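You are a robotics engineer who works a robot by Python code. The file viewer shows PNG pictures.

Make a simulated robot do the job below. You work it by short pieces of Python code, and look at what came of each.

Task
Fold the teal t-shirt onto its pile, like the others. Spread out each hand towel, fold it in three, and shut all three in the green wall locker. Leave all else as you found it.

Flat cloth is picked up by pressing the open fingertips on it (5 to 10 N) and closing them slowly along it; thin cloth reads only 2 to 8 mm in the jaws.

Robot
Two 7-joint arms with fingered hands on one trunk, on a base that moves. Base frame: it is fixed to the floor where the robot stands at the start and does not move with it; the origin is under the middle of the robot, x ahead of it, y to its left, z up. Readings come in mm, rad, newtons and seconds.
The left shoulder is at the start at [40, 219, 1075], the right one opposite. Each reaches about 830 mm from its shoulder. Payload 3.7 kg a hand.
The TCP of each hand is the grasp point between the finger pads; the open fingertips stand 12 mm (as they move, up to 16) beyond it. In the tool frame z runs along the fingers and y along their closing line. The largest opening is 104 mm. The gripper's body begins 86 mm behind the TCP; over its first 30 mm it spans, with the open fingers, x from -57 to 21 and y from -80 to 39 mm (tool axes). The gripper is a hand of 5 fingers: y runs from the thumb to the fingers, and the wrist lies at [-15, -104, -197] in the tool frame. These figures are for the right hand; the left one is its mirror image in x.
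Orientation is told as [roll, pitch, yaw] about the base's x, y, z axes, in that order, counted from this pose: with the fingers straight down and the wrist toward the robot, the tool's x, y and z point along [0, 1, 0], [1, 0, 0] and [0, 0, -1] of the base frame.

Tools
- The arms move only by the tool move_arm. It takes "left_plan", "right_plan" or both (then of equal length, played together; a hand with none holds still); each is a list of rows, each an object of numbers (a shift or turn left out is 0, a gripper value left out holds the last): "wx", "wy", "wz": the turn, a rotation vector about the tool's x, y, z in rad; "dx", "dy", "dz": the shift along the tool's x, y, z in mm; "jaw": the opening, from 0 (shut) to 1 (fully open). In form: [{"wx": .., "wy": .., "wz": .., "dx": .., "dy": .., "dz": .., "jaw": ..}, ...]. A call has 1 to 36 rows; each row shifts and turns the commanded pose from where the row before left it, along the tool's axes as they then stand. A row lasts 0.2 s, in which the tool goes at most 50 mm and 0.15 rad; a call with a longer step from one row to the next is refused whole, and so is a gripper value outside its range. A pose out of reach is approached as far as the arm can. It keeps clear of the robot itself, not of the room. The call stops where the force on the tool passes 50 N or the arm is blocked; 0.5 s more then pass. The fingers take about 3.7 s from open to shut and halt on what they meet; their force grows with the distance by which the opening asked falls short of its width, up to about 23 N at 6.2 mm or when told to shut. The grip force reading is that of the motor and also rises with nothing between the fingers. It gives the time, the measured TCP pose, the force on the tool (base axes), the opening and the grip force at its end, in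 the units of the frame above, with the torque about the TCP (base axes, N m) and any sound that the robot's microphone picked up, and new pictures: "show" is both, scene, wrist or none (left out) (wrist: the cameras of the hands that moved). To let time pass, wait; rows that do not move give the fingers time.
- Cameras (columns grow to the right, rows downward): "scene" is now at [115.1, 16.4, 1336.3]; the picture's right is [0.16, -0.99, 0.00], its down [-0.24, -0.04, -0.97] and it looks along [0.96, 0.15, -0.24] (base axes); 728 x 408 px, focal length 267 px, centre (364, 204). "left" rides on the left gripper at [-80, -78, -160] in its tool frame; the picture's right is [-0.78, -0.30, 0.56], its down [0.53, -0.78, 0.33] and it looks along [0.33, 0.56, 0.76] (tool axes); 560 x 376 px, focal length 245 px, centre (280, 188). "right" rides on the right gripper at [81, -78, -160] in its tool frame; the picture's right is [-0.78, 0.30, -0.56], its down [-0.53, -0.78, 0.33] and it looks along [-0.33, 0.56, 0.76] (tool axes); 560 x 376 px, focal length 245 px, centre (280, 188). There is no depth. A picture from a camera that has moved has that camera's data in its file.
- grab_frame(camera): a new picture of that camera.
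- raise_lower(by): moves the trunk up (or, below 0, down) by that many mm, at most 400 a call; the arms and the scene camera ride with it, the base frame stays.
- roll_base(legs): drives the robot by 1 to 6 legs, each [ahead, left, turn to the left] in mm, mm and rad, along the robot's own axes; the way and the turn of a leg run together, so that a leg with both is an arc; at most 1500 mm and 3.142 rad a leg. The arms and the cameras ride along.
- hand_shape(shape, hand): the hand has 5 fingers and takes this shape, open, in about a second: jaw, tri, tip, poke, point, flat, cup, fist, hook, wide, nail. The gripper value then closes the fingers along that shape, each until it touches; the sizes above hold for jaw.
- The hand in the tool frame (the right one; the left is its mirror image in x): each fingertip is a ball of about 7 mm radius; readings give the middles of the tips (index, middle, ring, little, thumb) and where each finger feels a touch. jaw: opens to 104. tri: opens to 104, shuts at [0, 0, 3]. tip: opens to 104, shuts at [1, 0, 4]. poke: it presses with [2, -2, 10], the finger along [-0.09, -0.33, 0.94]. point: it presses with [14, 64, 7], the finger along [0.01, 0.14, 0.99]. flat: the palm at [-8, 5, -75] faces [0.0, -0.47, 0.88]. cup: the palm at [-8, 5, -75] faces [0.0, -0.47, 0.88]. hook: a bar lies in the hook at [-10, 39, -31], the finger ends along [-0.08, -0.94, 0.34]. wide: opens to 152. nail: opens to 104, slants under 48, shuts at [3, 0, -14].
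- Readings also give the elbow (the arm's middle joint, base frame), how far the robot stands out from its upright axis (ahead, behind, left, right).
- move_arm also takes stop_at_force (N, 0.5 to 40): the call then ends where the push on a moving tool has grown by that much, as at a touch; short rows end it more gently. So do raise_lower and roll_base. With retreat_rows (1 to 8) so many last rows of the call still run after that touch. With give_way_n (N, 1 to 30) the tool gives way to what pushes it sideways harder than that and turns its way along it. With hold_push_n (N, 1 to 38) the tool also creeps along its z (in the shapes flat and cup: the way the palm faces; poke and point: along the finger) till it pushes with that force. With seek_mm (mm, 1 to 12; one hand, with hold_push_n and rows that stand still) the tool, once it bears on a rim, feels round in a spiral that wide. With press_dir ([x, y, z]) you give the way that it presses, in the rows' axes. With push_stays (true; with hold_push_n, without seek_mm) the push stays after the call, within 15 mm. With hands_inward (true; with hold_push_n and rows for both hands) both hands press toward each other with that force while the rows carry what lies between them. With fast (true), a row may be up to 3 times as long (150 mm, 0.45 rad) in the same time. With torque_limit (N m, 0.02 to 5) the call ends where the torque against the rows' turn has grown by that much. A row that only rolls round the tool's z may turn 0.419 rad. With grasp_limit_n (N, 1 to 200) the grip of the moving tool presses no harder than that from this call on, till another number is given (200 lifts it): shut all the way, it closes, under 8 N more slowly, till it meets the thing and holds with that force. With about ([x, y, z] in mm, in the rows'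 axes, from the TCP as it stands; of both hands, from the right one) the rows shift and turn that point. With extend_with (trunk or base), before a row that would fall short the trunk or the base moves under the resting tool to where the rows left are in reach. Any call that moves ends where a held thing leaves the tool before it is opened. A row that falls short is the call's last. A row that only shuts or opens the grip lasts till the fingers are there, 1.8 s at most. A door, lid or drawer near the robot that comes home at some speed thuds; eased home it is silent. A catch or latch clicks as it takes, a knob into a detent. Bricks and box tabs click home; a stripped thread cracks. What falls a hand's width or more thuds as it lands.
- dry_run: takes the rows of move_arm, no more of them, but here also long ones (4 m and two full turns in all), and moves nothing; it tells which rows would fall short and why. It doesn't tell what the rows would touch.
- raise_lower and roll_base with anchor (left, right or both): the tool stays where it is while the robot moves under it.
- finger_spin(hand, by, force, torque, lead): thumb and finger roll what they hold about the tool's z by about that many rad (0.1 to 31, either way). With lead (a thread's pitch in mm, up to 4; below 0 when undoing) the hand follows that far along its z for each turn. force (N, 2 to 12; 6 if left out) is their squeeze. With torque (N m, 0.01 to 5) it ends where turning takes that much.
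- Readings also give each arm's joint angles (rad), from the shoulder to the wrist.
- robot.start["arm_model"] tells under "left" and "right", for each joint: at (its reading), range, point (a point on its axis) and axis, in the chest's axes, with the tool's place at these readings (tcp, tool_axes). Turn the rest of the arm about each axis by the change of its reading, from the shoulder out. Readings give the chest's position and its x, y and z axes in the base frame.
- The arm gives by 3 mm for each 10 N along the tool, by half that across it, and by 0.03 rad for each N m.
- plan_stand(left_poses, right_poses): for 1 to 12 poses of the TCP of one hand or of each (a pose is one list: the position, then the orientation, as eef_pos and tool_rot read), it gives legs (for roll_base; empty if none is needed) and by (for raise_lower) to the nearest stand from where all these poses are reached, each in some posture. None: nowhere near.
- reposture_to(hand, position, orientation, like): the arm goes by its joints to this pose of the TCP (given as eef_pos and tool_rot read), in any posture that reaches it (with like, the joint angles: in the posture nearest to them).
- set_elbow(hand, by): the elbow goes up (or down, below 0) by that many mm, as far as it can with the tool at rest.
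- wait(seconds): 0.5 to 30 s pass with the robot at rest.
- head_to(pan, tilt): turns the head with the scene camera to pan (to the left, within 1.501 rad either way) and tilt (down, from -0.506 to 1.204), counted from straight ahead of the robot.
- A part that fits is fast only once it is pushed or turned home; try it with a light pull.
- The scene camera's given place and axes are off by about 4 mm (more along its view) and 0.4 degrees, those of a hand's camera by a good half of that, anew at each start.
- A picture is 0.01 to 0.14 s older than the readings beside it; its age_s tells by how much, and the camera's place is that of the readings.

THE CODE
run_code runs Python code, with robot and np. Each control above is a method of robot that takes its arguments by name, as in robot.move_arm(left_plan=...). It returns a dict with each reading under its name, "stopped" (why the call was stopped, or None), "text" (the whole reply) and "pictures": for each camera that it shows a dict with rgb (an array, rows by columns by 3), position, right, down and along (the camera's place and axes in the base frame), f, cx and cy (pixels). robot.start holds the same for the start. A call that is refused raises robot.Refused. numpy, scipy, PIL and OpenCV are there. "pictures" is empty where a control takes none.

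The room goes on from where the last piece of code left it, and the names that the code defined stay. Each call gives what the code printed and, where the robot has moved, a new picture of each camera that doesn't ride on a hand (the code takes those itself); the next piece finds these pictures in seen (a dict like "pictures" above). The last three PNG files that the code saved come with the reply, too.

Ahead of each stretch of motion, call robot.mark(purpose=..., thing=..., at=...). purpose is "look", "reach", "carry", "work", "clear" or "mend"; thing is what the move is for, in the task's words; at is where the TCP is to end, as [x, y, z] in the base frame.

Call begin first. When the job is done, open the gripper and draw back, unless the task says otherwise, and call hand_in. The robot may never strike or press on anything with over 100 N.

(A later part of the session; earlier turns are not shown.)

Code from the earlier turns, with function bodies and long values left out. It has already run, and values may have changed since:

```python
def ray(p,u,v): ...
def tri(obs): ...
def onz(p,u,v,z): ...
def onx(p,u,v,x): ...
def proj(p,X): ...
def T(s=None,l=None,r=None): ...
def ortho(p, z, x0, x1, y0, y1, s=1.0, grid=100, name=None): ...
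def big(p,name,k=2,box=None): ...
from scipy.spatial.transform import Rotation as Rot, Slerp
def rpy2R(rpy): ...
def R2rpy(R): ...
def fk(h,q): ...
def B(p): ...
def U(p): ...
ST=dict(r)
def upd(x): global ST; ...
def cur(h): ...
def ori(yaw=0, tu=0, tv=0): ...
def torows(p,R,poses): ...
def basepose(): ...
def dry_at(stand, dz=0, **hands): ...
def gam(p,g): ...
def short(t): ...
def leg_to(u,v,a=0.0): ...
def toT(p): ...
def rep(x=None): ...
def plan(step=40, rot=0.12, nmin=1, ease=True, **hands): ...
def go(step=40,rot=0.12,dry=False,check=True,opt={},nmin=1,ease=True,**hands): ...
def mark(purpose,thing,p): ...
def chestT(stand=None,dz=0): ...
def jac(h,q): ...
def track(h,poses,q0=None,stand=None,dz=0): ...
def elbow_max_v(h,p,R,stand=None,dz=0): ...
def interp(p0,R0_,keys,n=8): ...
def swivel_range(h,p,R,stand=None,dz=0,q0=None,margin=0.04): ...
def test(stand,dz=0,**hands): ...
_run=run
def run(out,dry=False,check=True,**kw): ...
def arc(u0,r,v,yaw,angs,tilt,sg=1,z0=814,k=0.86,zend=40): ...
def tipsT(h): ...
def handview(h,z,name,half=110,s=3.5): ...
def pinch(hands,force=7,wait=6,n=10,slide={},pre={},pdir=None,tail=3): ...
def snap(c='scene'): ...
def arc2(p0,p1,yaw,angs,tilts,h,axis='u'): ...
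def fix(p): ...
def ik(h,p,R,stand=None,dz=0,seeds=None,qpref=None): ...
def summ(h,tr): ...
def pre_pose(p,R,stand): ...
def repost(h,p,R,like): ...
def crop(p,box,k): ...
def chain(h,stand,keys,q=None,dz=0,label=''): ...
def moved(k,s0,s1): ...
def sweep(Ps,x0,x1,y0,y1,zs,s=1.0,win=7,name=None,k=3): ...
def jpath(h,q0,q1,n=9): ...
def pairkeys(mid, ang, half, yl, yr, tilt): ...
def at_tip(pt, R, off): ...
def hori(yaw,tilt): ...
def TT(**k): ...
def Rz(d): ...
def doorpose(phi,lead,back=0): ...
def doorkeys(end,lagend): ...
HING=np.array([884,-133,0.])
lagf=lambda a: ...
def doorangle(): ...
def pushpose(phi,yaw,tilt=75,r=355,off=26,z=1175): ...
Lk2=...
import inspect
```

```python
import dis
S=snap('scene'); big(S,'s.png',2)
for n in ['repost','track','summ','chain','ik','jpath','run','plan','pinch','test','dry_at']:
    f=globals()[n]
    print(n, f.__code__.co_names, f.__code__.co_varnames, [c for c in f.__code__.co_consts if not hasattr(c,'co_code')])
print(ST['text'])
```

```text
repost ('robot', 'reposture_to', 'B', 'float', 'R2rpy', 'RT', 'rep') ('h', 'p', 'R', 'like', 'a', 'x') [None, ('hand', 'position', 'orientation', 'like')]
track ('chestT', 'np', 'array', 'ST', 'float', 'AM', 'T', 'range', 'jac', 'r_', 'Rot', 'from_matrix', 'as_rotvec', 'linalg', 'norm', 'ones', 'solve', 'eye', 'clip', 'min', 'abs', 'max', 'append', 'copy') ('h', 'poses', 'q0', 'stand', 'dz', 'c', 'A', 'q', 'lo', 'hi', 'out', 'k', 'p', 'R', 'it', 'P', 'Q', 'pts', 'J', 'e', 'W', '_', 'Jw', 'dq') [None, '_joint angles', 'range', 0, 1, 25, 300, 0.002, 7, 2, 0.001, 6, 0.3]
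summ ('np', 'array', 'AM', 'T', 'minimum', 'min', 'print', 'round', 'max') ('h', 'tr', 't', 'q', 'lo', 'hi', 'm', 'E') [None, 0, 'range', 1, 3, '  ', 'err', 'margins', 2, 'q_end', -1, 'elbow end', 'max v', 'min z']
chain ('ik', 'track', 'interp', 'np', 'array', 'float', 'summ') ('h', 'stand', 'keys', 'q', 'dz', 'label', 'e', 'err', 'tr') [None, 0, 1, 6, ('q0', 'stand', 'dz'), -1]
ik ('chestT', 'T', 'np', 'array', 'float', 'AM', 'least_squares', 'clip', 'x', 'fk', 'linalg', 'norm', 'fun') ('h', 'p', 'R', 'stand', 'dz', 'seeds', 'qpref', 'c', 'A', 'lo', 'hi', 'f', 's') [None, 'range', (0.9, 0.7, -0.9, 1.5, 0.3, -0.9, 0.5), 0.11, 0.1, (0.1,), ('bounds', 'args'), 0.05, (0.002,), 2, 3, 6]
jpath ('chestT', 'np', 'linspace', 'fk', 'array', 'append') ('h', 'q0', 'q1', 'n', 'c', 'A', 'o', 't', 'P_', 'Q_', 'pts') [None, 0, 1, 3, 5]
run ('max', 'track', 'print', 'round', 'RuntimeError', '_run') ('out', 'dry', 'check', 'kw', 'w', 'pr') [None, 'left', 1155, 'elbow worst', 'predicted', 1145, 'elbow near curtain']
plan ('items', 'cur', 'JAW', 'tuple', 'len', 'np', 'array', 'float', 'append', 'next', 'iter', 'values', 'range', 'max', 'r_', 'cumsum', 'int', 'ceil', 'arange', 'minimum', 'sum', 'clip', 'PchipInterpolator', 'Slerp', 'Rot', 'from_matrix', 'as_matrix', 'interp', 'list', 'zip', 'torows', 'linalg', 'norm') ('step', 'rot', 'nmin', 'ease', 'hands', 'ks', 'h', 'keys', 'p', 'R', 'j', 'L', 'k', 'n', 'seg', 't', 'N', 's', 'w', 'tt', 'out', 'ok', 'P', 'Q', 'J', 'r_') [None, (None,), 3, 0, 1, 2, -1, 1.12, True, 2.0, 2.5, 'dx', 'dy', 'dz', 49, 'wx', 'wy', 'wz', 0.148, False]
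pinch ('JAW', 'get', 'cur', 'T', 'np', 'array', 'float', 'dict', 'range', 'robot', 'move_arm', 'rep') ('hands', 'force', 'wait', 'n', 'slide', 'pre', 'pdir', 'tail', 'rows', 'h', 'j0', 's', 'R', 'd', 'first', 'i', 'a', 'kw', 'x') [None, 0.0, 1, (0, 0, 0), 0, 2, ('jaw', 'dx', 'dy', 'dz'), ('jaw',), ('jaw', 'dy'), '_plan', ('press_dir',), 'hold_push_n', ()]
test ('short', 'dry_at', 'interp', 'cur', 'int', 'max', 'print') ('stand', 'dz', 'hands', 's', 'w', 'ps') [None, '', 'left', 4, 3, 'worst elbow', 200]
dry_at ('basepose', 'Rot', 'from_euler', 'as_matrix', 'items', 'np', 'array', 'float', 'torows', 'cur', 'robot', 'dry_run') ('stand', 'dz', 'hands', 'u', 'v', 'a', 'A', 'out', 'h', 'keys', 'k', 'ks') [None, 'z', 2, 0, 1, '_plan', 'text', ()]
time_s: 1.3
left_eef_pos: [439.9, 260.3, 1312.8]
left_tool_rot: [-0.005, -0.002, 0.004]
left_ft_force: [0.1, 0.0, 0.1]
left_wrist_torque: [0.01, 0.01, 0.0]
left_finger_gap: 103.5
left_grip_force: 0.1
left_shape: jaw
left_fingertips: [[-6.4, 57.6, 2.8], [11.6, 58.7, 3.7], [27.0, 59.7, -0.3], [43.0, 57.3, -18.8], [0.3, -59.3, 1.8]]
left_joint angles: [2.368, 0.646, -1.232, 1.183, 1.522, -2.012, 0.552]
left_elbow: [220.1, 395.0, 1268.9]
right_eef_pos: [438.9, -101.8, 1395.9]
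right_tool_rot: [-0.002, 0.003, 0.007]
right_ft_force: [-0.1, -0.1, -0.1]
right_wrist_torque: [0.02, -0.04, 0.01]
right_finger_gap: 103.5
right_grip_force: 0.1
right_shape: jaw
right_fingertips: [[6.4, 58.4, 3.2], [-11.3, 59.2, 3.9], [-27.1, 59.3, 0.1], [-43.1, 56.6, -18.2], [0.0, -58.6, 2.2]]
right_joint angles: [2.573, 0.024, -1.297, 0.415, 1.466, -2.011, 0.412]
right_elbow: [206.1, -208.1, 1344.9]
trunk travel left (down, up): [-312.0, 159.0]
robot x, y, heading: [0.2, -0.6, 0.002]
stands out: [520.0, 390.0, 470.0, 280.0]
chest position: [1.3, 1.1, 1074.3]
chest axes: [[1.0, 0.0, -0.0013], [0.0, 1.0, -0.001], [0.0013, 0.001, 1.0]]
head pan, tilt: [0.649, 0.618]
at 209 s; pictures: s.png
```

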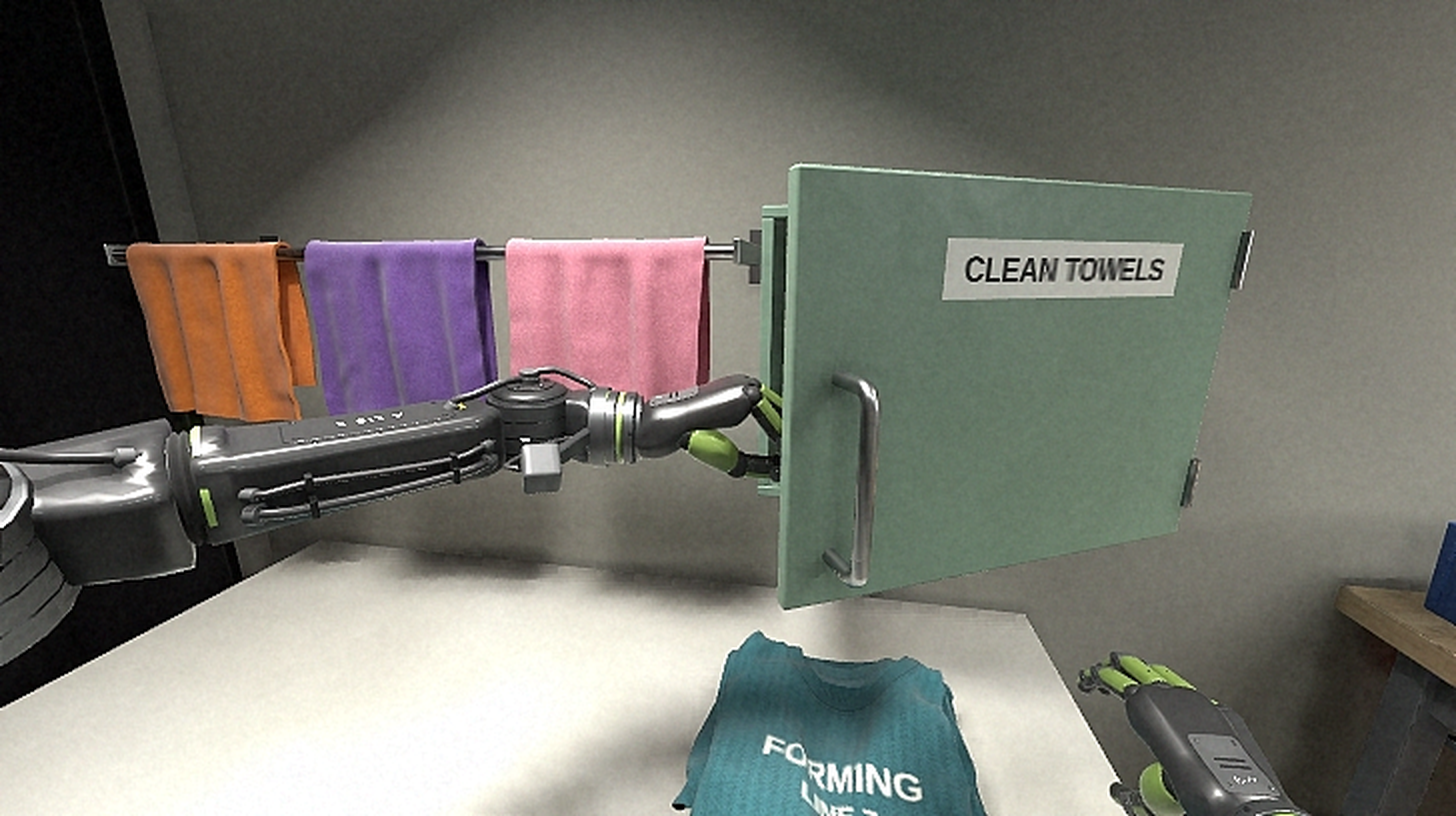

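```python
q0=np.array(ST['right_joint angles']); p0=cur('right')[0]
print(q0,p0)
for tgt,yaw,tilt in [([700,-260,930],0,40),([740,-200,950],15,55),([700,-150,950],25,60),([760,-260,930],0,50),([720,-100,980],30,70),([760,-330,950],-10,50)]:
    qr,e,err=ik('right',np.array(tgt,float),hori(yaw,tilt),qpref=[0.6,0.55,-0.5,2.0,0.2,-0.6,0.6])
    print(tgt,yaw,tilt,np.round(qr,2),np.round(e),np.round(err,2))
    o=jpath('right',q0,qr,9)
    for r in o: print('    ',[np.round(a) for a in r])
```

```text
[ 2.128  0.962 -2.555  2.145  2.861  0.962 -0.942] [816.18253859 -69.63952687 934.7       ]
[700, -260, 930] 0 40 [-0.03  0.51  0.7   2.2   0.93 -1.1  -0.2 ] [ 298. -209.  805.] 0.0
     [array([816., -65., 937.]), array([ 460., -298., 1163.]), array([ 605., -101., 1000.])]
     [array([785.,  98., 979.]), array([ 493., -284., 1125.]), array([ 612.,  -39., 1014.])]
     [array([ 722.,  198., 1036.]), array([ 514., -270., 1077.]), array([ 610.,    4., 1036.])]
     [array([ 670.,  233., 1092.]), array([ 520., -257., 1022.]), array([ 608.,   20., 1062.])]
     [array([ 656.,  217., 1130.]), array([ 509., -246.,  964.]), array([ 609.,    3., 1084.])]
     [array([ 684.,  160., 1137.]), array([ 480., -236.,  908.]), array([ 610.,  -46., 1090.])]
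     [array([ 732.,   60., 1106.]), array([ 434., -227.,  860.]), array([ 600., -117., 1075.])]
     [array([ 756.,  -86., 1031.]), array([ 372., -219.,  824.]), array([ 564., -199., 1045.])]
     [array([ 700., -260.,  930.]), array([ 298., -209.,  805.]), array([ 493., -275., 1014.])]
[740, -200, 950] 15 55 [-0.06  0.56  0.54  2.08  1.32 -0.73 -0.51] [ 292. -221.  813.] 0.0
     [array([816., -65., 937.]), array([ 460., -298., 1163.]), array([ 605., -101., 1000.])]
     [array([798.,  77., 968.]), array([ 492., -285., 1123.]), array([ 614.,  -45., 1008.])]
     [array([ 755.,  171., 1016.]), array([ 511., -273., 1074.]), array([ 617.,   -4., 1022.])]
     [array([ 719.,  210., 1070.]), array([ 515., -262., 1019.]), array([ 619.,   12., 1040.])]
     [array([ 707.,  199., 1112.]), array([ 503., -252.,  962.]), array([ 6.250e+02, -1.000e+00,  1.054e+03])]
     [array([ 722.,  148., 1126.]), array([ 473., -243.,  908.]), array([ 630.,  -43., 1055.])]
     [array([ 751.,   63., 1103.]), array([ 426., -235.,  862.]), array([ 624., -110., 1039.])]
     [array([ 769.,  -56., 1040.]), array([ 365., -228.,  829.]), array([ 594., -190., 1009.])]
     [array([ 740., -200.,  950.]), array([ 292., -221.,  813.]), array([ 530., -272.,  978.])]
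[700, -150, 950] 25 60 [-0.32  0.7   0.51  2.16 -1.34  0.49  2.31] [ 233. -254.  846.] 0.0
     [array([816., -65., 937.]), array([ 460., -298., 1163.]), array([ 605., -101., 1000.])]
     [array([ 789.,   83., 1016.]), array([ 489., -289., 1116.]), array([609., -49., 997.])]
     [array([ 712.,  160., 1096.]), array([ 503., -280., 1060.]), array([ 608.,  -13., 1000.])]
     [array([ 635.,  172., 1146.]), array([ 498., -273., 1002.]), array([ 6.080e+02, -1.000e+00,  1.006e+03])]
     [array([ 588.,  154., 1155.]), array([ 475., -267.,  945.]), array([ 610.,  -15., 1010.])]
     [array([ 588.,  130., 1129.]), array([ 433., -263.,  895.]), array([ 609.,  -54., 1004.])]
     [array([ 630.,   87., 1080.]), array([ 376., -259.,  859.]), array([ 597., -114.,  988.])]
     [array([ 684.,   -3., 1014.]), array([ 307., -257.,  842.]), array([ 563., -186.,  968.])]
     [array([ 700., -150.,  950.]), array([ 233., -254.,  846.]), array([ 504., -258.,  958.])]
[760, -260, 930] 0 50 [-0.06  0.64  0.48  2.03  0.88 -0.65 -0.13] [ 293. -238.  826.] 0.0
     [array([816., -65., 937.]), array([ 460., -298., 1163.]), array([ 605., -101., 1000.])]
     [array([800.,  73., 973.]), array([ 490., -287., 1123.]), array([ 615.,  -49., 1006.])]
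     [array([ 760.,  162., 1022.]), array([ 507., -277., 1074.]), array([ 620.,  -12., 1018.])]
     [array([ 728.,  197., 1070.]), array([ 510., -268., 1020.]), array([ 624.,    2., 1033.])]
     [array([ 722.,  185., 1102.]), array([ 496., -260.,  966.]), array([ 630.,  -11., 1044.])]
     [array([ 745.,  133., 1108.]), array([ 466., -253.,  914.]), array([ 635.,  -52., 1044.])]
     [array([ 781.,   41., 1078.]), array([ 421., -248.,  871.]), array([ 629., -116., 1029.])]
     [array([ 800.,  -93., 1013.]), array([ 362., -243.,  840.]), array([ 601., -194., 1003.])]
     [array([ 760., -260.,  930.]), array([ 293., -238.,  826.]), array([ 542., -275.,  977.])]
[720, -100, 980] 30 70 [-0.28  0.95  0.22  2.14 -0.12  0.2   1.17] [ 258. -303.  897.] 0.0
     [array([816., -65., 937.]), array([ 460., -298., 1163.]), array([ 605., -101., 1000.])]
     [array([799.,  53., 976.]), array([ 481., -295., 1114.]), array([607., -62., 989.])]
     [array([ 759.,  121., 1025.]), array([ 487., -293., 1062.]), array([606., -37., 983.])]
     [array([ 719.,  143., 1065.]), array([ 477., -292., 1010.]), array([605., -30., 980.])]
     [array([ 693.,  132., 1085.]), array([ 452., -293.,  963.]), array([605., -42., 976.])]
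     [array([ 686.,  103., 1080.]), array([ 415., -294.,  926.]), array([601., -72., 969.])]
     [array([ 696.,   57., 1055.]), array([ 367., -297.,  901.]), array([ 590., -116.,  959.])]
     [array([ 712.,  -10., 1017.]), array([ 313., -300.,  891.]), array([ 569., -168.,  951.])]
     [array([ 720., -100.,  980.]), array([ 258., -303.,  897.]), array([ 536., -224.,  949.])]
[760, -330, 950] -10 50 [ 0.01  0.65  0.56  1.96  0.76 -0.71 -0.05] [ 310. -242.  829.] 0.0
     [array([816., -65., 937.]), array([ 460., -298., 1163.]), array([ 605., -101., 1000.])]
     [array([803.,  74., 984.]), array([ 489., -287., 1125.]), array([ 619.,  -50., 1012.])]
     [array([ 766.,  160., 1040.]), array([ 506., -277., 1078.]), array([ 626.,  -14., 1029.])]
     [array([ 737.,  190., 1092.]), array([ 510., -269., 1027.]), array([ 633.,   -3., 1049.])]
     [array([ 737.,  172., 1126.]), array([ 499., -261.,  974.]), array([ 641.,  -21., 1065.])]
     [array([ 765.,  110., 1132.]), array([ 472., -256.,  924.]), array([ 647.,  -68., 1068.])]
     [array([ 805.,    3., 1102.]), array([ 431., -251.,  880.]), array([ 640., -139., 1053.])]
     [array([ 819., -149., 1036.]), array([ 376., -247.,  847.]), array([ 608., -223., 1026.])]
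     [array([ 760., -330.,  950.]), array([ 310., -242.,  829.]), array([ 543., -307.,  997.])]
at 209 s; pictures: none, as the robot has not moved
```

```python
for tgt,yaw,tilt in [([720,-380,930],-10,45),([700,-330,900],20,30),([680,-300,900],30,25),([640,-330,880],10,20),([760,-300,930],30,50)]:
    print(tgt,yaw,tilt)
    ps=interp([cur('right'),(np.array(tgt,float),hori(yaw,tilt))],10) if True else None
    tr=track('right',ps)
    summ('right',tr)
    try:
        print('   ',go(dry=True,right=[(np.array(tgt,float),hori(yaw,tilt),0.65)]))
    except Exception as e: print(e)
```

```text
[720, -380, 930] -10 45
Traceback (most recent call last):
  File "code91", line 3, in <module>
    ps=interp([cur('right'),(np.array(tgt,float),hori(yaw,tilt))],10) if True else None
       ~~~~~~^^^^^^^^^^^^^^^^^^^^^^^^^^^^^^^^^^^^^^^^^^^^^^^^^^^^^^^^
TypeError: interp() missing 1 required positional argument: 'keys'
at 209 s; pictures: none, as the robot has not moved
```

```python
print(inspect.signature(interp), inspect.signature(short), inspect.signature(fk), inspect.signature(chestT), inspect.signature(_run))
def show(h,tr):
    for t in tr: print('    ',[np.round(np.array(a),2) if np.size(a)==7 else np.round(a) for a in t])
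for tgt,yaw,tilt in [([720,-380,930],-10,45),([700,-330,900],20,30),([680,-300,900],30,25),([640,-330,880],10,20),([760,-300,930],30,50)]:
    print(tgt,yaw,tilt)
    ps=interp(cur('right'),[(np.array(tgt,float),hori(yaw,tilt))])
    tr=track('right',ps)
    summ('right',tr)
    try:
        print('   ',go(dry=True,right=[(np.array(tgt,float),hori(yaw,tilt),0.65)]))
    except Exception as e: print(e)
```

```text
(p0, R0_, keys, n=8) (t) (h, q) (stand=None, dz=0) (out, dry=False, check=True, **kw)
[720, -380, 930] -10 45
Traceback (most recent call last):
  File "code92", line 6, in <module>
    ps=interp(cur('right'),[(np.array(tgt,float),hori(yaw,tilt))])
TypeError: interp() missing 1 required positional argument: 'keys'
at 209 s; pictures: none, as the robot has not moved
```

```python
for tgt,yaw,tilt in [([720,-380,930],-10,45),([700,-330,900],20,30),([680,-300,900],30,25),([640,-330,880],10,20),([760,-300,930],30,50)]:
    print(tgt,yaw,tilt)
    ps=interp(*cur('right'),[(np.array(tgt,float),hori(yaw,tilt))])
    tr=track('right',ps)
    summ('right',tr)
    try:
        print('   ',go(dry=True,right=[(np.array(tgt,float),hori(yaw,tilt),0.65)]))
    except Exception as e: print(e)
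print(robot.start['arm_model']['right'])
```

```text
[720, -380, 930] -10 45
   right err 0.002 margins [0.75 0.7  0.01 0.35 0.   1.12 1.62] q_end [ 1.8   1.86 -2.01  1.89  2.85  0.22 -1.37] elbow end [ 219. -351. 1051.] max v -327.0 min z 1051.0
10 rows; DRY: every row is in reach
    None
[700, -330, 900] 20 30
   right err 0.028 margins [0.73 0.79 0.01 0.37 0.   1.23 1.7 ] q_end [ 1.39  1.77 -1.62  1.67  2.7  -0.47 -1.26] elbow end [ 246. -357. 1083.] max v -330.0 min z 1083.0
9 rows; DRY: right hand would fall short: row 4, 5, 6, 7, 8 (row 4: joint 3, 5 at its end (1 is at the shoulder); short by 38.0 mm and 0.052 rad; another posture of the arm reaches the last pose; with extend_with the robot looks for a place fr
    None
[680, -300, 900] 30 25
   right err 0.05 margins [0.72 0.77 0.   0.36 0.02 1.26 1.62] q_end [ 0.83  1.8  -1.13  1.69  2.83 -0.6  -1.38] elbow end [ 256. -356. 1118.] max v -330.0 min z 1087.0
8 rows; DRY: right hand would fall short: row 3, 4, 5, 6, 7, 8 (row 3: joint 3, 5 at its end (1 is at the shoulder); short by 31.0 mm and 0.07 rad; another posture of the arm reaches the last pose; with extend_with the robot looks for a place 
    None
[640, -330, 880] 10 20
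   right err 0.1 margins [0.75 0.6  0.   0.33 0.01 1.2  1.66] q_end [ 0.87  1.97 -1.28  1.92  2.54 -0.24 -0.95] elbow end [ 213. -342. 1148.] max v -331.0 min z 1072.0
9 rows; DRY: right hand would fall short: row 2, 3, 4, 5, 6, 7, 8, 9 (row 2: joint 3, 5 at its end (1 is at the shoulder); short by 10.0 mm and 0.035 rad; another posture of the arm reaches the last pose; with extend_with the robot looks for a
    None
[760, -300, 930] 30 50
   right err 0.001 margins [0.82 0.97 0.02 0.39 0.13 1.23 1.87] q_end [ 2.02  1.58 -2.35  1.44  0.35  0.71  1.13] elbow end [ 307. -360. 1069.] max v -328.0 min z 1066.0
7 rows; DRY: every row is in reach
    None
{'at': [2.57227, 0.02758, -1.29591, 0.41905, 1.46625, -2.0094, 0.41434], 'range': [[-1.15192, 2.96706], [-0.40143, 2.56563], [-2.56563, 2.56563], [0.03491, 2.51327], [-2.86234, 2.86234], [-2.00713, 2.00713], [-3.00197, 3.00197]], 'point': [[38.6, -151.7, 0.5], [38.6, -220.2, 0.4], [89.8, -222.9, 80.6], [204.9, -210.0, 271.1], [251.1, -193.6, 353.4], [331.5, -120.8, 520.4], [364.6, -120.5, 476.5]], 'axis': [[0.0, -1.0, -0.001], [0.843, 0.0005, -0.538], [0.5378, -0.0285, 0.8426], [-0.8153, -0.2719, 0.5112], [0.4039, 0.3654, 0.8386], [0.3275, -0.9138, 0.2404], [0.6018, 0.0056, -0.7986]], 'slides': [False, False, False, False, False, False, False], 'tcp': [435.8, -104.7, 323.2], 'tool_axes': [[-0.0066, 1.0, 0.002], [1.0, 0.0066, 0.0], [0.0, 0.002, -1.0]]}
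at 209 s; pictures: scene
```

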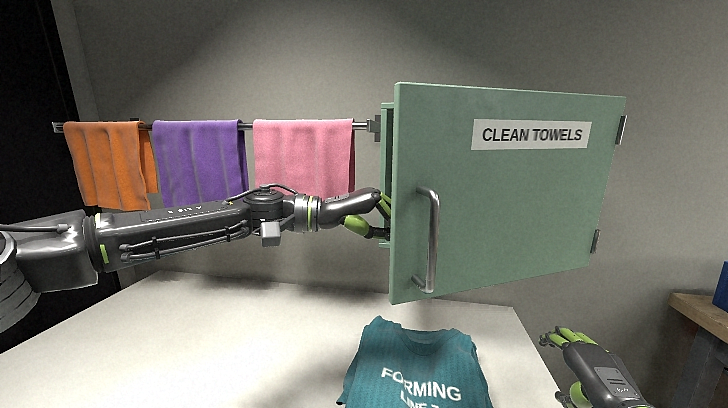

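```python
for tg0,y0,t0 in [([720,-380,930],-10,45),([760,-300,930],30,50),([740,-340,930],0,50)]:
    tr=track('right',interp(*cur('right'),[(np.array(tg0,float),hori(y0,t0))]))
    qa=tr[-1][0] if np.size(tr[-1][0])==7 else None
    print('FROM',tg0,[np.round(a,2) for a in tr[-1]])
    if qa is None:
        qa=[a for a in tr[-1] if np.size(a)==7][0]
    for tgt,yaw,tilt in [([720,-380,930],-10,55),([720,-280,930],0,60),([700,-200,930],10,65)]:
        qr,e,err=ik('right',np.array(tgt,float),hori(yaw,tilt),qpref=[0.4,0.8,-0.2,2.0,0.2,-0.6,0.6])
        print('  to',tgt,yaw,tilt,np.round(qr,2),np.round(e),np.round(err,2))
        for r in jpath('right',qa,qr,7): print('       ',[np.round(a).astype(int).tolist() for a in r])
```

```text
FROM [720, -380, 930] [array([ 1.8 ,  1.86, -2.01,  1.89,  2.85,  0.22, -1.37]), array([[ 292.54,   25.77, 1076.3 ],
       [ 291.9 ,  -42.73, 1076.21],
       [ 264.43, -133.64, 1069.78],
       [ 219.12, -351.09, 1050.6 ],
       [ 311.62, -366.72, 1031.21],
       [ 507.35, -357.74,  995.69],
       [ 560.96, -367.2 ,  988.03]]), np.float64(0.0)]
  to [720, -380, 930] -10 55 [-0.18  0.64  0.73  1.87  1.16 -0.51 -0.41] [ 261. -242.  831.] 0.0
        [[720, -380, 930], [219, -351, 1051], [507, -358, 996]]
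        [[787, -279, 1012], [281, -360, 1077], [570, -316, 1055]]
        [[819, -164, 1051], [342, -356, 1062], [618, -258, 1079]]
        [[826, -98, 1072], [381, -341, 1011], [640, -223, 1081]]
        [[826, -115, 1072], [382, -316, 942], [636, -232, 1063]]
        [[809, -219, 1027], [340, -283, 874], [596, -285, 1017]]
        [[720, -380, 930], [261, -242, 831], [499, -356, 958]]
  to [720, -280, 930] 0 60 [-0.28  0.59  0.61  2.04  1.29 -0.38 -0.51] [ 235. -227.  824.] 0.0
        [[720, -380, 930], [219, -351, 1051], [507, -358, 996]]
        [[785, -264, 996], [284, -360, 1077], [570, -305, 1044]]
        [[810, -133, 1022], [347, -355, 1057], [615, -237, 1056]]
        [[806, -50, 1038], [383, -338, 1000], [632, -191, 1049]]
        [[799, -50, 1043], [377, -310, 926], [624, -188, 1028]]
        [[786, -134, 1010], [325, -273, 859], [585, -231, 988]]
        [[720, -280, 930], [235, -227, 824], [497, -295, 938]]
  to [700, -200, 930] 10 65 [-0.55  0.8   0.46  2.15  0.09  0.06  0.82] [ 193. -275.  883.] 0.0
        [[720, -380, 930], [219, -351, 1051], [507, -358, 996]]
        [[774, -279, 978], [273, -360, 1078], [557, -310, 1026]]
        [[796, -156, 986], [326, -358, 1062], [594, -247, 1020]]
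        [[786, -67, 986], [353, -348, 1012], [605, -198, 998]]
        [[768, -45, 984], [339, -330, 948], [592, -183, 971]]
        [[747, -95, 966], [282, -305, 898], [554, -205, 941]]
        [[700, -200, 930], [193, -275, 883], [483, -253, 919]]
FROM [760, -300, 930] [array([ 2.02,  1.58, -2.35,  1.44,  0.35,  0.71,  1.13]), array([[ 292.54,   25.77, 1076.3 ],
       [ 291.9 ,  -42.73, 1076.2 ],
       [ 290.68, -137.91, 1075.92],
       [ 306.76, -360.16, 1068.92],
       [ 391.79, -393.48, 1040.  ],
       [ 578.48, -422.1 ,  976.91],
       [ 626.05, -394.66,  974.04]]), np.float64(0.0)]
  to [720, -380, 930] -10 55 [-0.18  0.64  0.73  1.87  1.16 -0.51 -0.41] [ 261. -242.  831.] 0.0
        [[760, -300, 930], [307, -360, 1069], [578, -422, 977]]
        [[833, -232, 1000], [356, -354, 1076], [645, -351, 1025]]
        [[876, -154, 1042], [401, -340, 1049], [686, -272, 1041]]
        [[890, -118, 1063], [421, -321, 993], [694, -224, 1041]]
        [[881, -154, 1052], [405, -298, 925], [672, -230, 1026]]
        [[835, -254, 1002], [350, -273, 864], [613, -285, 993]]
        [[720, -380, 930], [261, -242, 831], [499, -356, 958]]
  to [720, -280, 930] 0 60 [-0.28  0.59  0.61  2.04  1.29 -0.38 -0.51] [ 235. -227.  824.] 0.0
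        [[760, -300, 930], [307, -360, 1069], [578, -422, 977]]
        [[826, -212, 986], [359, -353, 1075], [645, -340, 1013]]
        [[860, -112, 1014], [404, -338, 1043], [683, -249, 1017]]
        [[864, -56, 1029], [422, -317, 981], [685, -188, 1009]]
        [[851, -73, 1025], [399, -291, 909], [659, -183, 993]]
        [[813, -160, 988], [334, -261, 849], [602, -228, 965]]
        [[720, -280, 930], [235, -227, 824], [497, -295, 938]]
  to [700, -200, 930] 10 65 [-0.55  0.8   0.46  2.15  0.09  0.06  0.82] [ 193. -275.  883.] 0.0
        [[760, -300, 930], [307, -360, 1069], [578, -422, 977]]
        [[791, -201, 937], [348, -356, 1071], [629, -347, 989]]
        [[798, -96, 933], [382, -345, 1040], [656, -264, 973]]
        [[786, -27, 938], [388, -331, 984], [650, -203, 950]]
        [[772, -22, 947], [356, -315, 925], [619, -184, 931]]
        [[751, -87, 944], [286, -296, 884], [564, -207, 917]]
        [[700, -200, 930], [193, -275, 883], [483, -253, 919]]
FROM [740, -340, 930] [array([ 2.32,  1.92, -2.42,  1.85,  2.6 ,  0.03, -1.28]), array([[ 292.54,   25.77, 1076.3 ],
       [ 291.91,  -42.73, 1076.2 ],
       [ 267.38, -132.02, 1054.14],
       [ 229.39, -344.95, 1000.12],
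       [ 323.13, -361.32,  989.1 ],
       [ 521.78, -355.  ,  976.87],
       [ 576.69, -355.02,  973.98]]), np.float64(0.0)]
  to [720, -380, 930] -10 55 [-0.18  0.64  0.73  1.87  1.16 -0.51 -0.41] [ 261. -242.  831.] 0.0
        [[740, -340, 930], [229, -345, 1000], [522, -355, 977]]
        [[776, -293, 1022], [269, -359, 1062], [562, -337, 1066]]
        [[814, -186, 1067], [334, -358, 1076], [614, -275, 1109]]
        [[830, -100, 1085], [388, -343, 1037], [644, -222, 1113]]
        [[834, -97, 1085], [401, -318, 961], [646, -219, 1088]]
        [[820, -201, 1038], [357, -285, 880], [609, -275, 1031]]
        [[720, -380, 930], [261, -242, 831], [499, -356, 958]]
  to [720, -280, 930] 0 60 [-0.28  0.59  0.61  2.04  1.29 -0.38 -0.51] [ 235. -227.  824.] 0.0
        [[740, -340, 930], [229, -345, 1000], [522, -355, 977]]
        [[776, -277, 1009], [271, -360, 1063], [563, -326, 1057]]
        [[808, -153, 1039], [339, -357, 1073], [614, -254, 1086]]
        [[810, -48, 1048], [393, -340, 1027], [639, -189, 1079]]
        [[804, -27, 1052], [399, -312, 945], [636, -175, 1051]]
        [[794, -114, 1019], [343, -274, 864], [598, -220, 1000]]
        [[720, -280, 930], [235, -227, 824], [497, -295, 938]]
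  to [700, -200, 930] 10 65 [-0.55  0.8   0.46  2.15  0.09  0.06  0.82] [ 193. -275.  883.] 0.0
        [[740, -340, 930], [229, -345, 1000], [522, -355, 977]]
        [[766, -292, 984], [260, -359, 1060], [551, -329, 1034]]
        [[795, -180, 997], [317, -360, 1072], [594, -265, 1045]]
        [[795, -74, 991], [361, -350, 1032], [614, -202, 1023]]
        [[778, -34, 988], [358, -332, 961], [605, -175, 988]]
        [[756, -83, 970], [297, -306, 899], [565, -197, 948]]
        [[700, -200, 930], [193, -275, 883], [483, -253, 919]]
at 209 s; pictures: none, as the robot has not moved
```

```python
rng=np.random.default_rng(0)
c=chestT()
print(c)
def dev(qa,qb):
    o=jpath('right',qa,qb,11)
    P=np.array([r[0] for r in o]); a,b=P[0],P[-1]
    d=b-a; t=np.clip(((P-a)@d)/max(d@d,1),0,1)
    return np.linalg.norm(P-(a+t[:,None]*d),axis=1).max(),o
res=[]
for k in range(6000):
    qb=np.array([rng.uniform(-0.3,1.0),rng.uniform(0.7,1.6),rng.uniform(-1.3,0.3),rng.uniform(1.3,2.2),rng.uniform(-0.6,1.2),rng.uniform(-1.0,-0.15),rng.uniform(-0.5,1.4)])
    o=jpath('right',qb,qb,2)[0]
    P=o[0]
    if not(620<P[0]<820 and -480<P[1]<-150 and 880<P[2]<1000): continue
    d,o=dev(q0,qb)
    P=np.array([r[0] for r in o]); W=np.array([r[2] for r in o])
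    res.append((d,P[:,1].max(),P[:,2].max(),P[:,2].min(),qb))
res.sort(key=lambda r:r[0])
for r in res[:8]:
    print(np.round(r[:4]),np.round(r[4],2))
for r in dev(q0,res[0][4])[1]: print([np.round(a).astype(int).tolist() for a in r])
```

```text
(array([ 255.30416014,  177.81052792, 1075.8       ]), array([[ 0.9999595 ,  0.00899988,  0.        ],
       [-0.00899988,  0.9999595 , -0.        ],
       [-0.        ,  0.        ,  1.        ]]))
[ 46. -43. 964. 895.] [ 0.86  1.53 -1.05  1.48  1.19 -0.18 -0.11]
[ 57. -21. 973. 907.] [ 0.52  1.53 -0.63  1.47  1.04 -0.33  0.86]
[ 64. -12. 970. 888.] [ 0.57  1.51 -0.75  1.62  0.81 -0.22  0.36]
[ 68.  -7. 973. 916.] [ 0.76  1.51 -0.84  1.72  1.13 -0.36 -0.18]
[ 69.  -3. 975. 937.] [-0.02  1.48 -0.05  1.66  1.2  -0.16 -0.33]
[ 72.  -3. 971. 880.] [ 0.7   1.43 -0.84  1.6   0.69 -0.35 -0.15]
[ 73. -13. 989. 918.] [ 0.66  1.57 -0.82  1.59  0.16 -0.21  0.4 ]
[ 73.   0. 974. 913.] [ 0.01  1.47 -0.08  1.6   1.08 -0.27  0.24]
[[816, -65, 937], [460, -298, 1163], [605, -101, 1000]]
[[830, -47, 950], [457, -307, 1137], [620, -109, 995]]
[[840, -43, 959], [450, -316, 1113], [633, -123, 990]]
[[847, -52, 964], [439, -324, 1093], [644, -144, 985]]
[[852, -75, 962], [425, -332, 1076], [651, -171, 981]]
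[[856, -109, 953], [408, -338, 1063], [654, -203, 977]]
[[856, -154, 938], [390, -344, 1054], [653, -240, 976]]
[[852, -210, 921], [371, -349, 1050], [647, -280, 977]]
[[841, -277, 905], [352, -354, 1050], [636, -321, 982]]
[[822, -351, 895], [334, -357, 1055], [621, -361, 993]]
[[794, -430, 895], [318, -359, 1064], [604, -399, 1008]]
at 209 s; pictures: none, as the robot has not moved
```

```python
qb=np.array([0.62,1.52,-0.72,1.62,0.5,-0.3,0.5])
d,o=dev(q0,qb); print(d)
for r in o: print([np.round(a).astype(int).tolist() for a in r])
P_,Q_,pts=fk('right',qb)
cp,A=chestT()
pT=cp+A@P_; RTt=A@Q_
print(pT,RTt)
assert d<110 and np.linalg.norm(pT-o[-1][0])<1
mark('clear','green wall locker door',pT)
repost('right',pT,RTt,[float(a) for a in qb])
print(ST['right_joint angles'],U(ST['right_elbow']))
```

```text
79.07350409969219
[[816, -65, 937], [460, -298, 1163], [605, -101, 1000]]
[[824, -26, 959], [459, -307, 1134], [618, -102, 995]]
[[825, -6, 977], [453, -315, 1107], [629, -111, 991]]
[[824, -4, 986], [441, -323, 1084], [638, -127, 988]]
[[824, -18, 984], [426, -331, 1065], [644, -151, 986]]
[[826, -47, 973], [408, -337, 1051], [647, -181, 985]]
[[831, -92, 954], [389, -344, 1043], [646, -215, 986]]
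[[834, -153, 935], [369, -349, 1040], [641, -252, 990]]
[[834, -228, 921], [350, -353, 1042], [633, -289, 999]]
[[826, -314, 922], [332, -357, 1049], [622, -325, 1012]]
[[810, -402, 941], [318, -359, 1061], [610, -357, 1032]]
[ 809.93611244 -402.15127256  941.40772692] [[ 0.02915354  0.81549974  0.57805972]
 [ 0.85223796  0.28194287 -0.44072006]
 [-0.52238691  0.5054819  -0.68674362]]
    stops so far: 1
L [ 790.4  211.6 1174.3] rpy [ -0. -50. -75.] gap 0.0 grip 23.6 F [-0.1, 0.1, -0.2] elbow [ 505.  594. 1208.]
R [ 810.4 -402.4  941.5] rpy [-37. -30.  19.] gap 65.0 grip 0.0 F [0.2, 0.8, 0.0] elbow [ 317. -360. 1060.]
base [ 2.54089e+02  1.76121e+02 -9.00000e-03] chest z 1075.3 t 212.2
[0.648, 1.513, -0.735, 1.627, 0.518, -0.311, 0.48] [ 316.79744773 -360.06526785 1060.        ]
at 212 s; pictures: scene
```

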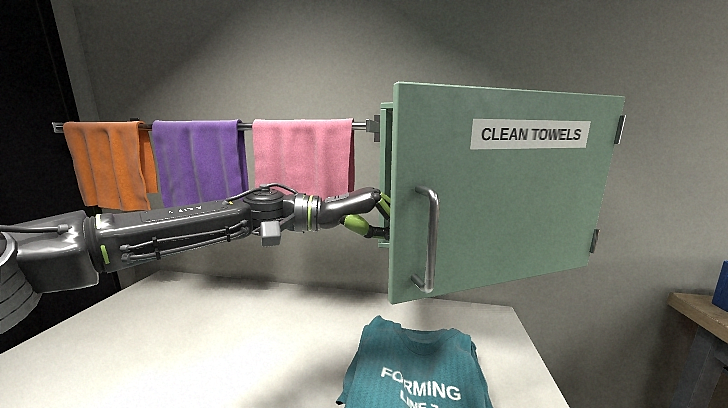

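```python
pr,Rr=cur('right')
tR=np.array([770,-300,895.]); RR=hori(0,45)
from scipy.spatial.transform import Slerp
sl=Slerp([0,1],Rot.from_matrix([Rr,RR]))
Rk=[(pr+(tR-pr)*t,sl(t).as_matrix()) for t in (0.25,0.5,0.75,1.0)]
tr=track('right',interp(pr,Rr,Rk)); summ('right',tr)
go(step=22,dry=True,left=Lk2[:4],right=Rk)
mark('work','green wall locker door',Lk2[3][0])
go(step=22,left=Lk2[:4],right=Rk)
S=snap('scene'); big(S,'s.png',2)
```

```text
right err 0.002 margins [1.69 0.93 1.48 0.65 1.94 1.63 0.52] q_end [ 0.65  1.64 -1.08  1.86 -0.92 -0.37  2.49] elbow end [ 294. -360. 1084.] max v -359.0 min z 1062.0
18 rows; DRY: every row is in reach
    left joints allow a turn about the tool's z of: [6.283, -3.142] / right joints allow a turn about the tool's z of: [2.793, 0.0] / stops so far: 1
L [ 580.5  -24.5 1173.6] rpy [  0. -50. -80.] gap 0.0 grip 23.1 F [0.1, 0.0, -0.1] elbow [ 554.  489. 1236.]
R [ 769.4 -299.6  894.5] rpy [  0. -45.  -0.] gap 65.0 grip 0.1 F [-0.3, 0.5, -0.2] elbow [ 293. -362. 1083.]
base [ 2.54089e+02  1.76121e+02 -9.00000e-03] chest z 1074.9 t 216.3
at 216 s; pictures: scene, s.png
```

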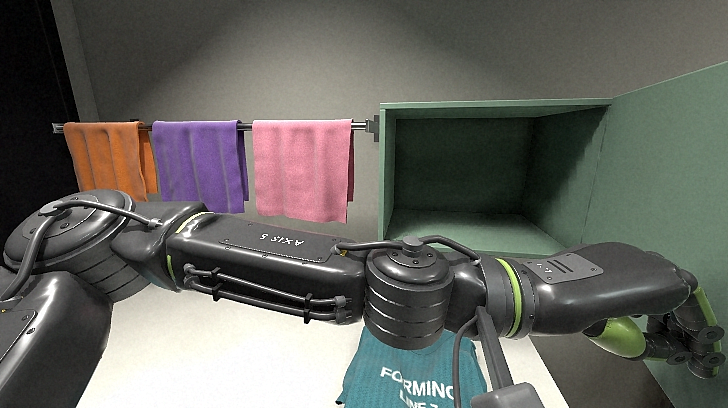

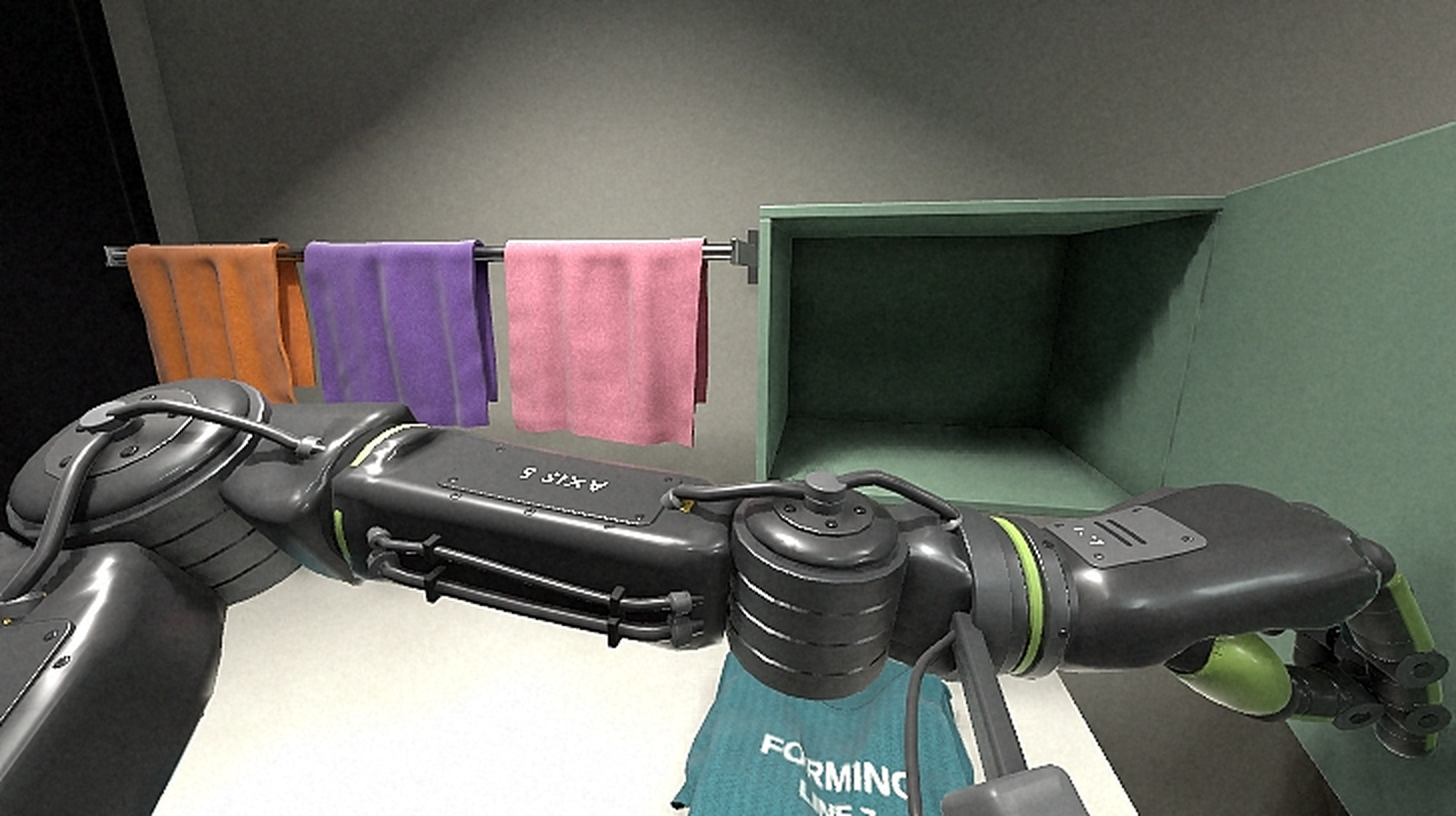

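```python
print(onz(S,668,408,1102),onz(S,1292/2,750/2,1102))
mark('work','green wall locker door',Lk2[-2][0])
go(step=14,left=Lk2[4:7],opt=dict(stop_at_force=7))
S=snap('scene'); big(S,'s.png',2)
print(ST['stopped'])
```

```text
[ 600.13238997  -41.45192658 1102.        ] [ 636.49364378  -50.09142208 1102.        ]
STOPPED: stopped in row 12 (left hand): the force on the tool changed by as much as was asked; the commanded pose now lies on the row's line, as far along as the tool got
    left_touch: [-, [13.4, 23.6, 0.5], -, -, -] / left joints allow a turn about the tool's z of: [1.222, -1.571] / stops so far: 1 / stopped in row 12 (left hand): the force on the tool changed by as much as was asked; the commanded pose now lies on the row's line, as far along as the tool got
L [ 619.6 -154.  1176.8] rpy [  0. -50. -80.] gap 0.0 grip 23.4 F [-1.1, 3.2, 0.9] elbow [ 572.  358. 1231.]
R [ 769.3 -299.6  894.6] rpy [  0. -45.  -0.] gap 65.0 grip 0.2 F [-0.1, 0.6, -0.2] elbow [ 293. -362. 1083.]
base [ 2.54089e+02  1.76121e+02 -9.00000e-03] chest z 1074.9 t 222.8
stopped in row 12 (left hand): the force on the tool changed by as much as was asked; the commanded pose now lies on the row's line, as far along as the tool got
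at 223 s; pictures: scene, s.png
```

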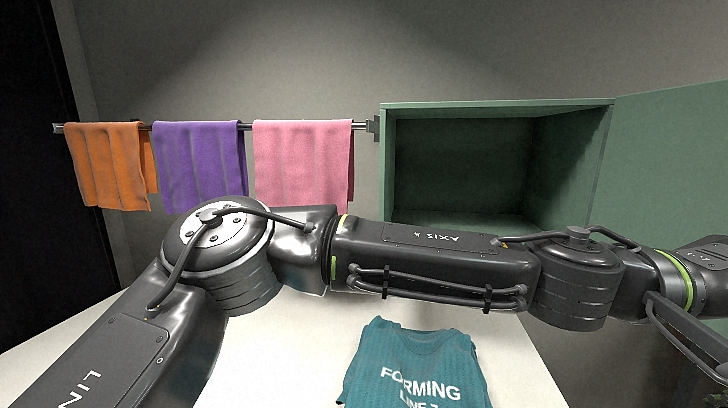

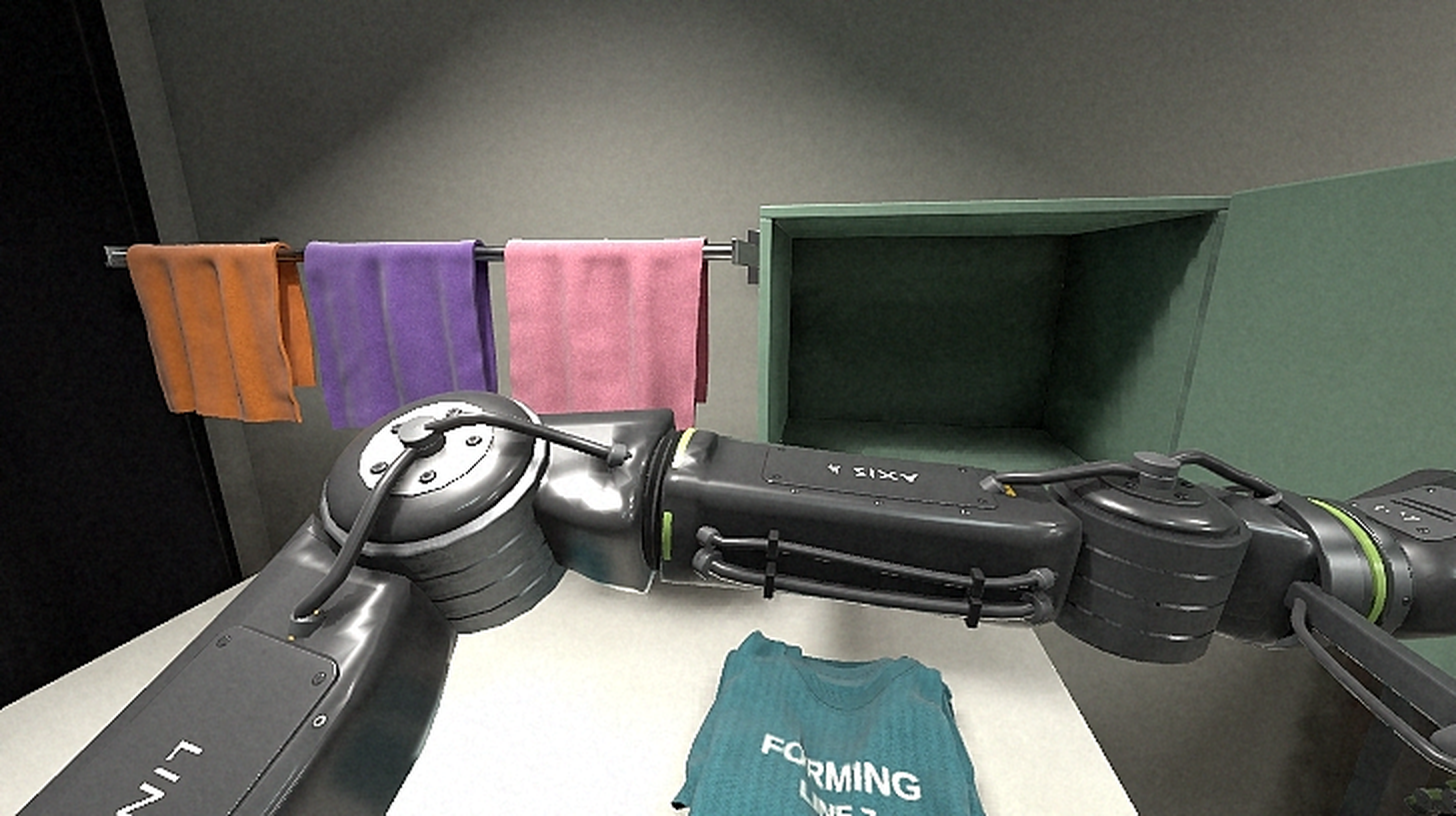

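```python
DOOR=100.
def boxd(P,lo,hi):
    d=np.maximum(np.maximum(np.array(lo)-P,P-np.array(hi)),0); return np.linalg.norm(d,axis=-1)
def obst(P):
    o={}
    a=np.radians(DOOR); e=np.array([-np.sin(a),np.cos(a)]); n=np.array([np.cos(a),np.sin(a)])  # n: towards the inside
    q=P[:,:2]-np.array(HING[:2]); Q=np.c_[q@e,q@n,P[:,2]]
    o['door']=np.minimum(boxd(Q,[0,-5,1102],[398,22,1400]),boxd(Q,[350,-45,1135],[370,0,1275]))
    o['lockL']=boxd(P,[903,247,1102],[1205,265,1400]); o['lockR']=boxd(P,[903,-135,1102],[1205,-115,1400])
    o['lockB']=boxd(P,[903,-135,1100],[1205,265,1117]); o['lockT']=boxd(P,[903,-135,1384],[1205,265,1402])
    o['pile']=boxd(P,[665,25,800],[995,320,880]); o['table']=boxd(P,[440,-142,760],[1205,1200,800])
    o['rail']=boxd(P,[973,263,1352],[993,1260,1372]); o['curt']=boxd(P,[-500,1245,0],[1205,1400,2000])
    return o
def body(h,pts,p,R):
    m=1 if h=='right' else -1
    L=[];r=[];nm=[]
    for t in np.linspace(0,1,6): L.append(pts[1]*(1-t)+pts[3]*t); r.append(68); nm.append('upper')
    for t in np.linspace(0,1,8): L.append(pts[3]*(1-t)+pts[5]*t); r.append(68-18*t); nm.append('fore')
    L.append(pts[5]); r.append(65); nm.append('wrist')
    for v,rr,n in [([-15,-70,-160],42,'flange'),([-15,-25,-105],40,'palm'),([0,25,-75],26,'knuck'),([-35,25,-75],26,'knuck'),([5,50,-35],18,'fing'),([-42,50,-45],18,'fing'),([81,-78,-160],32,'cam'),([0,-45,-50],18,'thumb')]:
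        L.append(p+R@(np.array(v,float)*[m,1,1])); r.append(rr); nm.append(n)
    return np.array(L),np.array(r),nm
def sim(h,keys,q0=None,stand=None,dz=0,start=None,label='',n=8,lim=45):
    st=cur(h) if start is None else start
    ps=interp(st[0],st[1],[(np.array(k[0],float),k[1]) for k in keys],n)
    tr=track(h,ps,q0=q0,stand=stand,dz=dz)
    worst={}
    for (p,R),t in zip([(a[0],a[1]) for a in ps],tr[-len(ps):]):
        L,r,nm=body(h,t[1],p,R)
        for k,d in obst(L).items():
            d=d-r; i=d.argmin()
            if d[i]<worst.get(k,(1e9,))[0]: worst[k]=(round(float(d[i])),nm[i])
    print(label,end=''); summ(h,tr); print('       near:',{k:v for k,v in worst.items() if v[0]<lim})
    return tr[-1][0],(np.array(keys[-1][0],float),keys[-1][1])
print(len(interp(*cur('left'),[cur('left')])), len(track('left',interp(*cur('left'),[cur('left')]))))
P122=ori(0,122)
print(np.round(P122,2))
Lk=[([640,-20,1175],hori(-65,55)),([740,170,1160],hori(-25,90)),([800,280,1145],P122)]
Rk=[([775,-190,950],hori(5,60)),([790,-40,1040],hori(5,90)),([800,73,1145],P122)]
ql,sl_=sim('left',Lk); qr,sr_=sim('right',Rk)
```

```text
8 8
[[ 0.   -0.53  0.85]
 [ 1.    0.    0.  ]
 [ 0.    0.85  0.53]]
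   left err 0.002 margins [0.9  0.4  0.95 0.23 1.35 0.45 1.02] q_end [ 1.27  0.6  -1.58  1.74 -1.51 -1.55  1.99] elbow end [559. 555. 995.] max v 566.0 min z 995.0
       near: {'door': (-3, 'fing'), 'pile': (7, 'wrist')}
   right err 0.002 margins [1.79 0.91 1.45 0.35 1.09 0.78 0.53] q_end [ 0.93  0.51 -1.12  1.73 -1.77 -1.22  2.02] elbow end [ 526. -183.  912.] max v -183.0 min z 908.0
       near: {'door': (13, 'fing'), 'pile': (-2, 'wrist')}
at 223 s; pictures: none, as the robot has not moved
```

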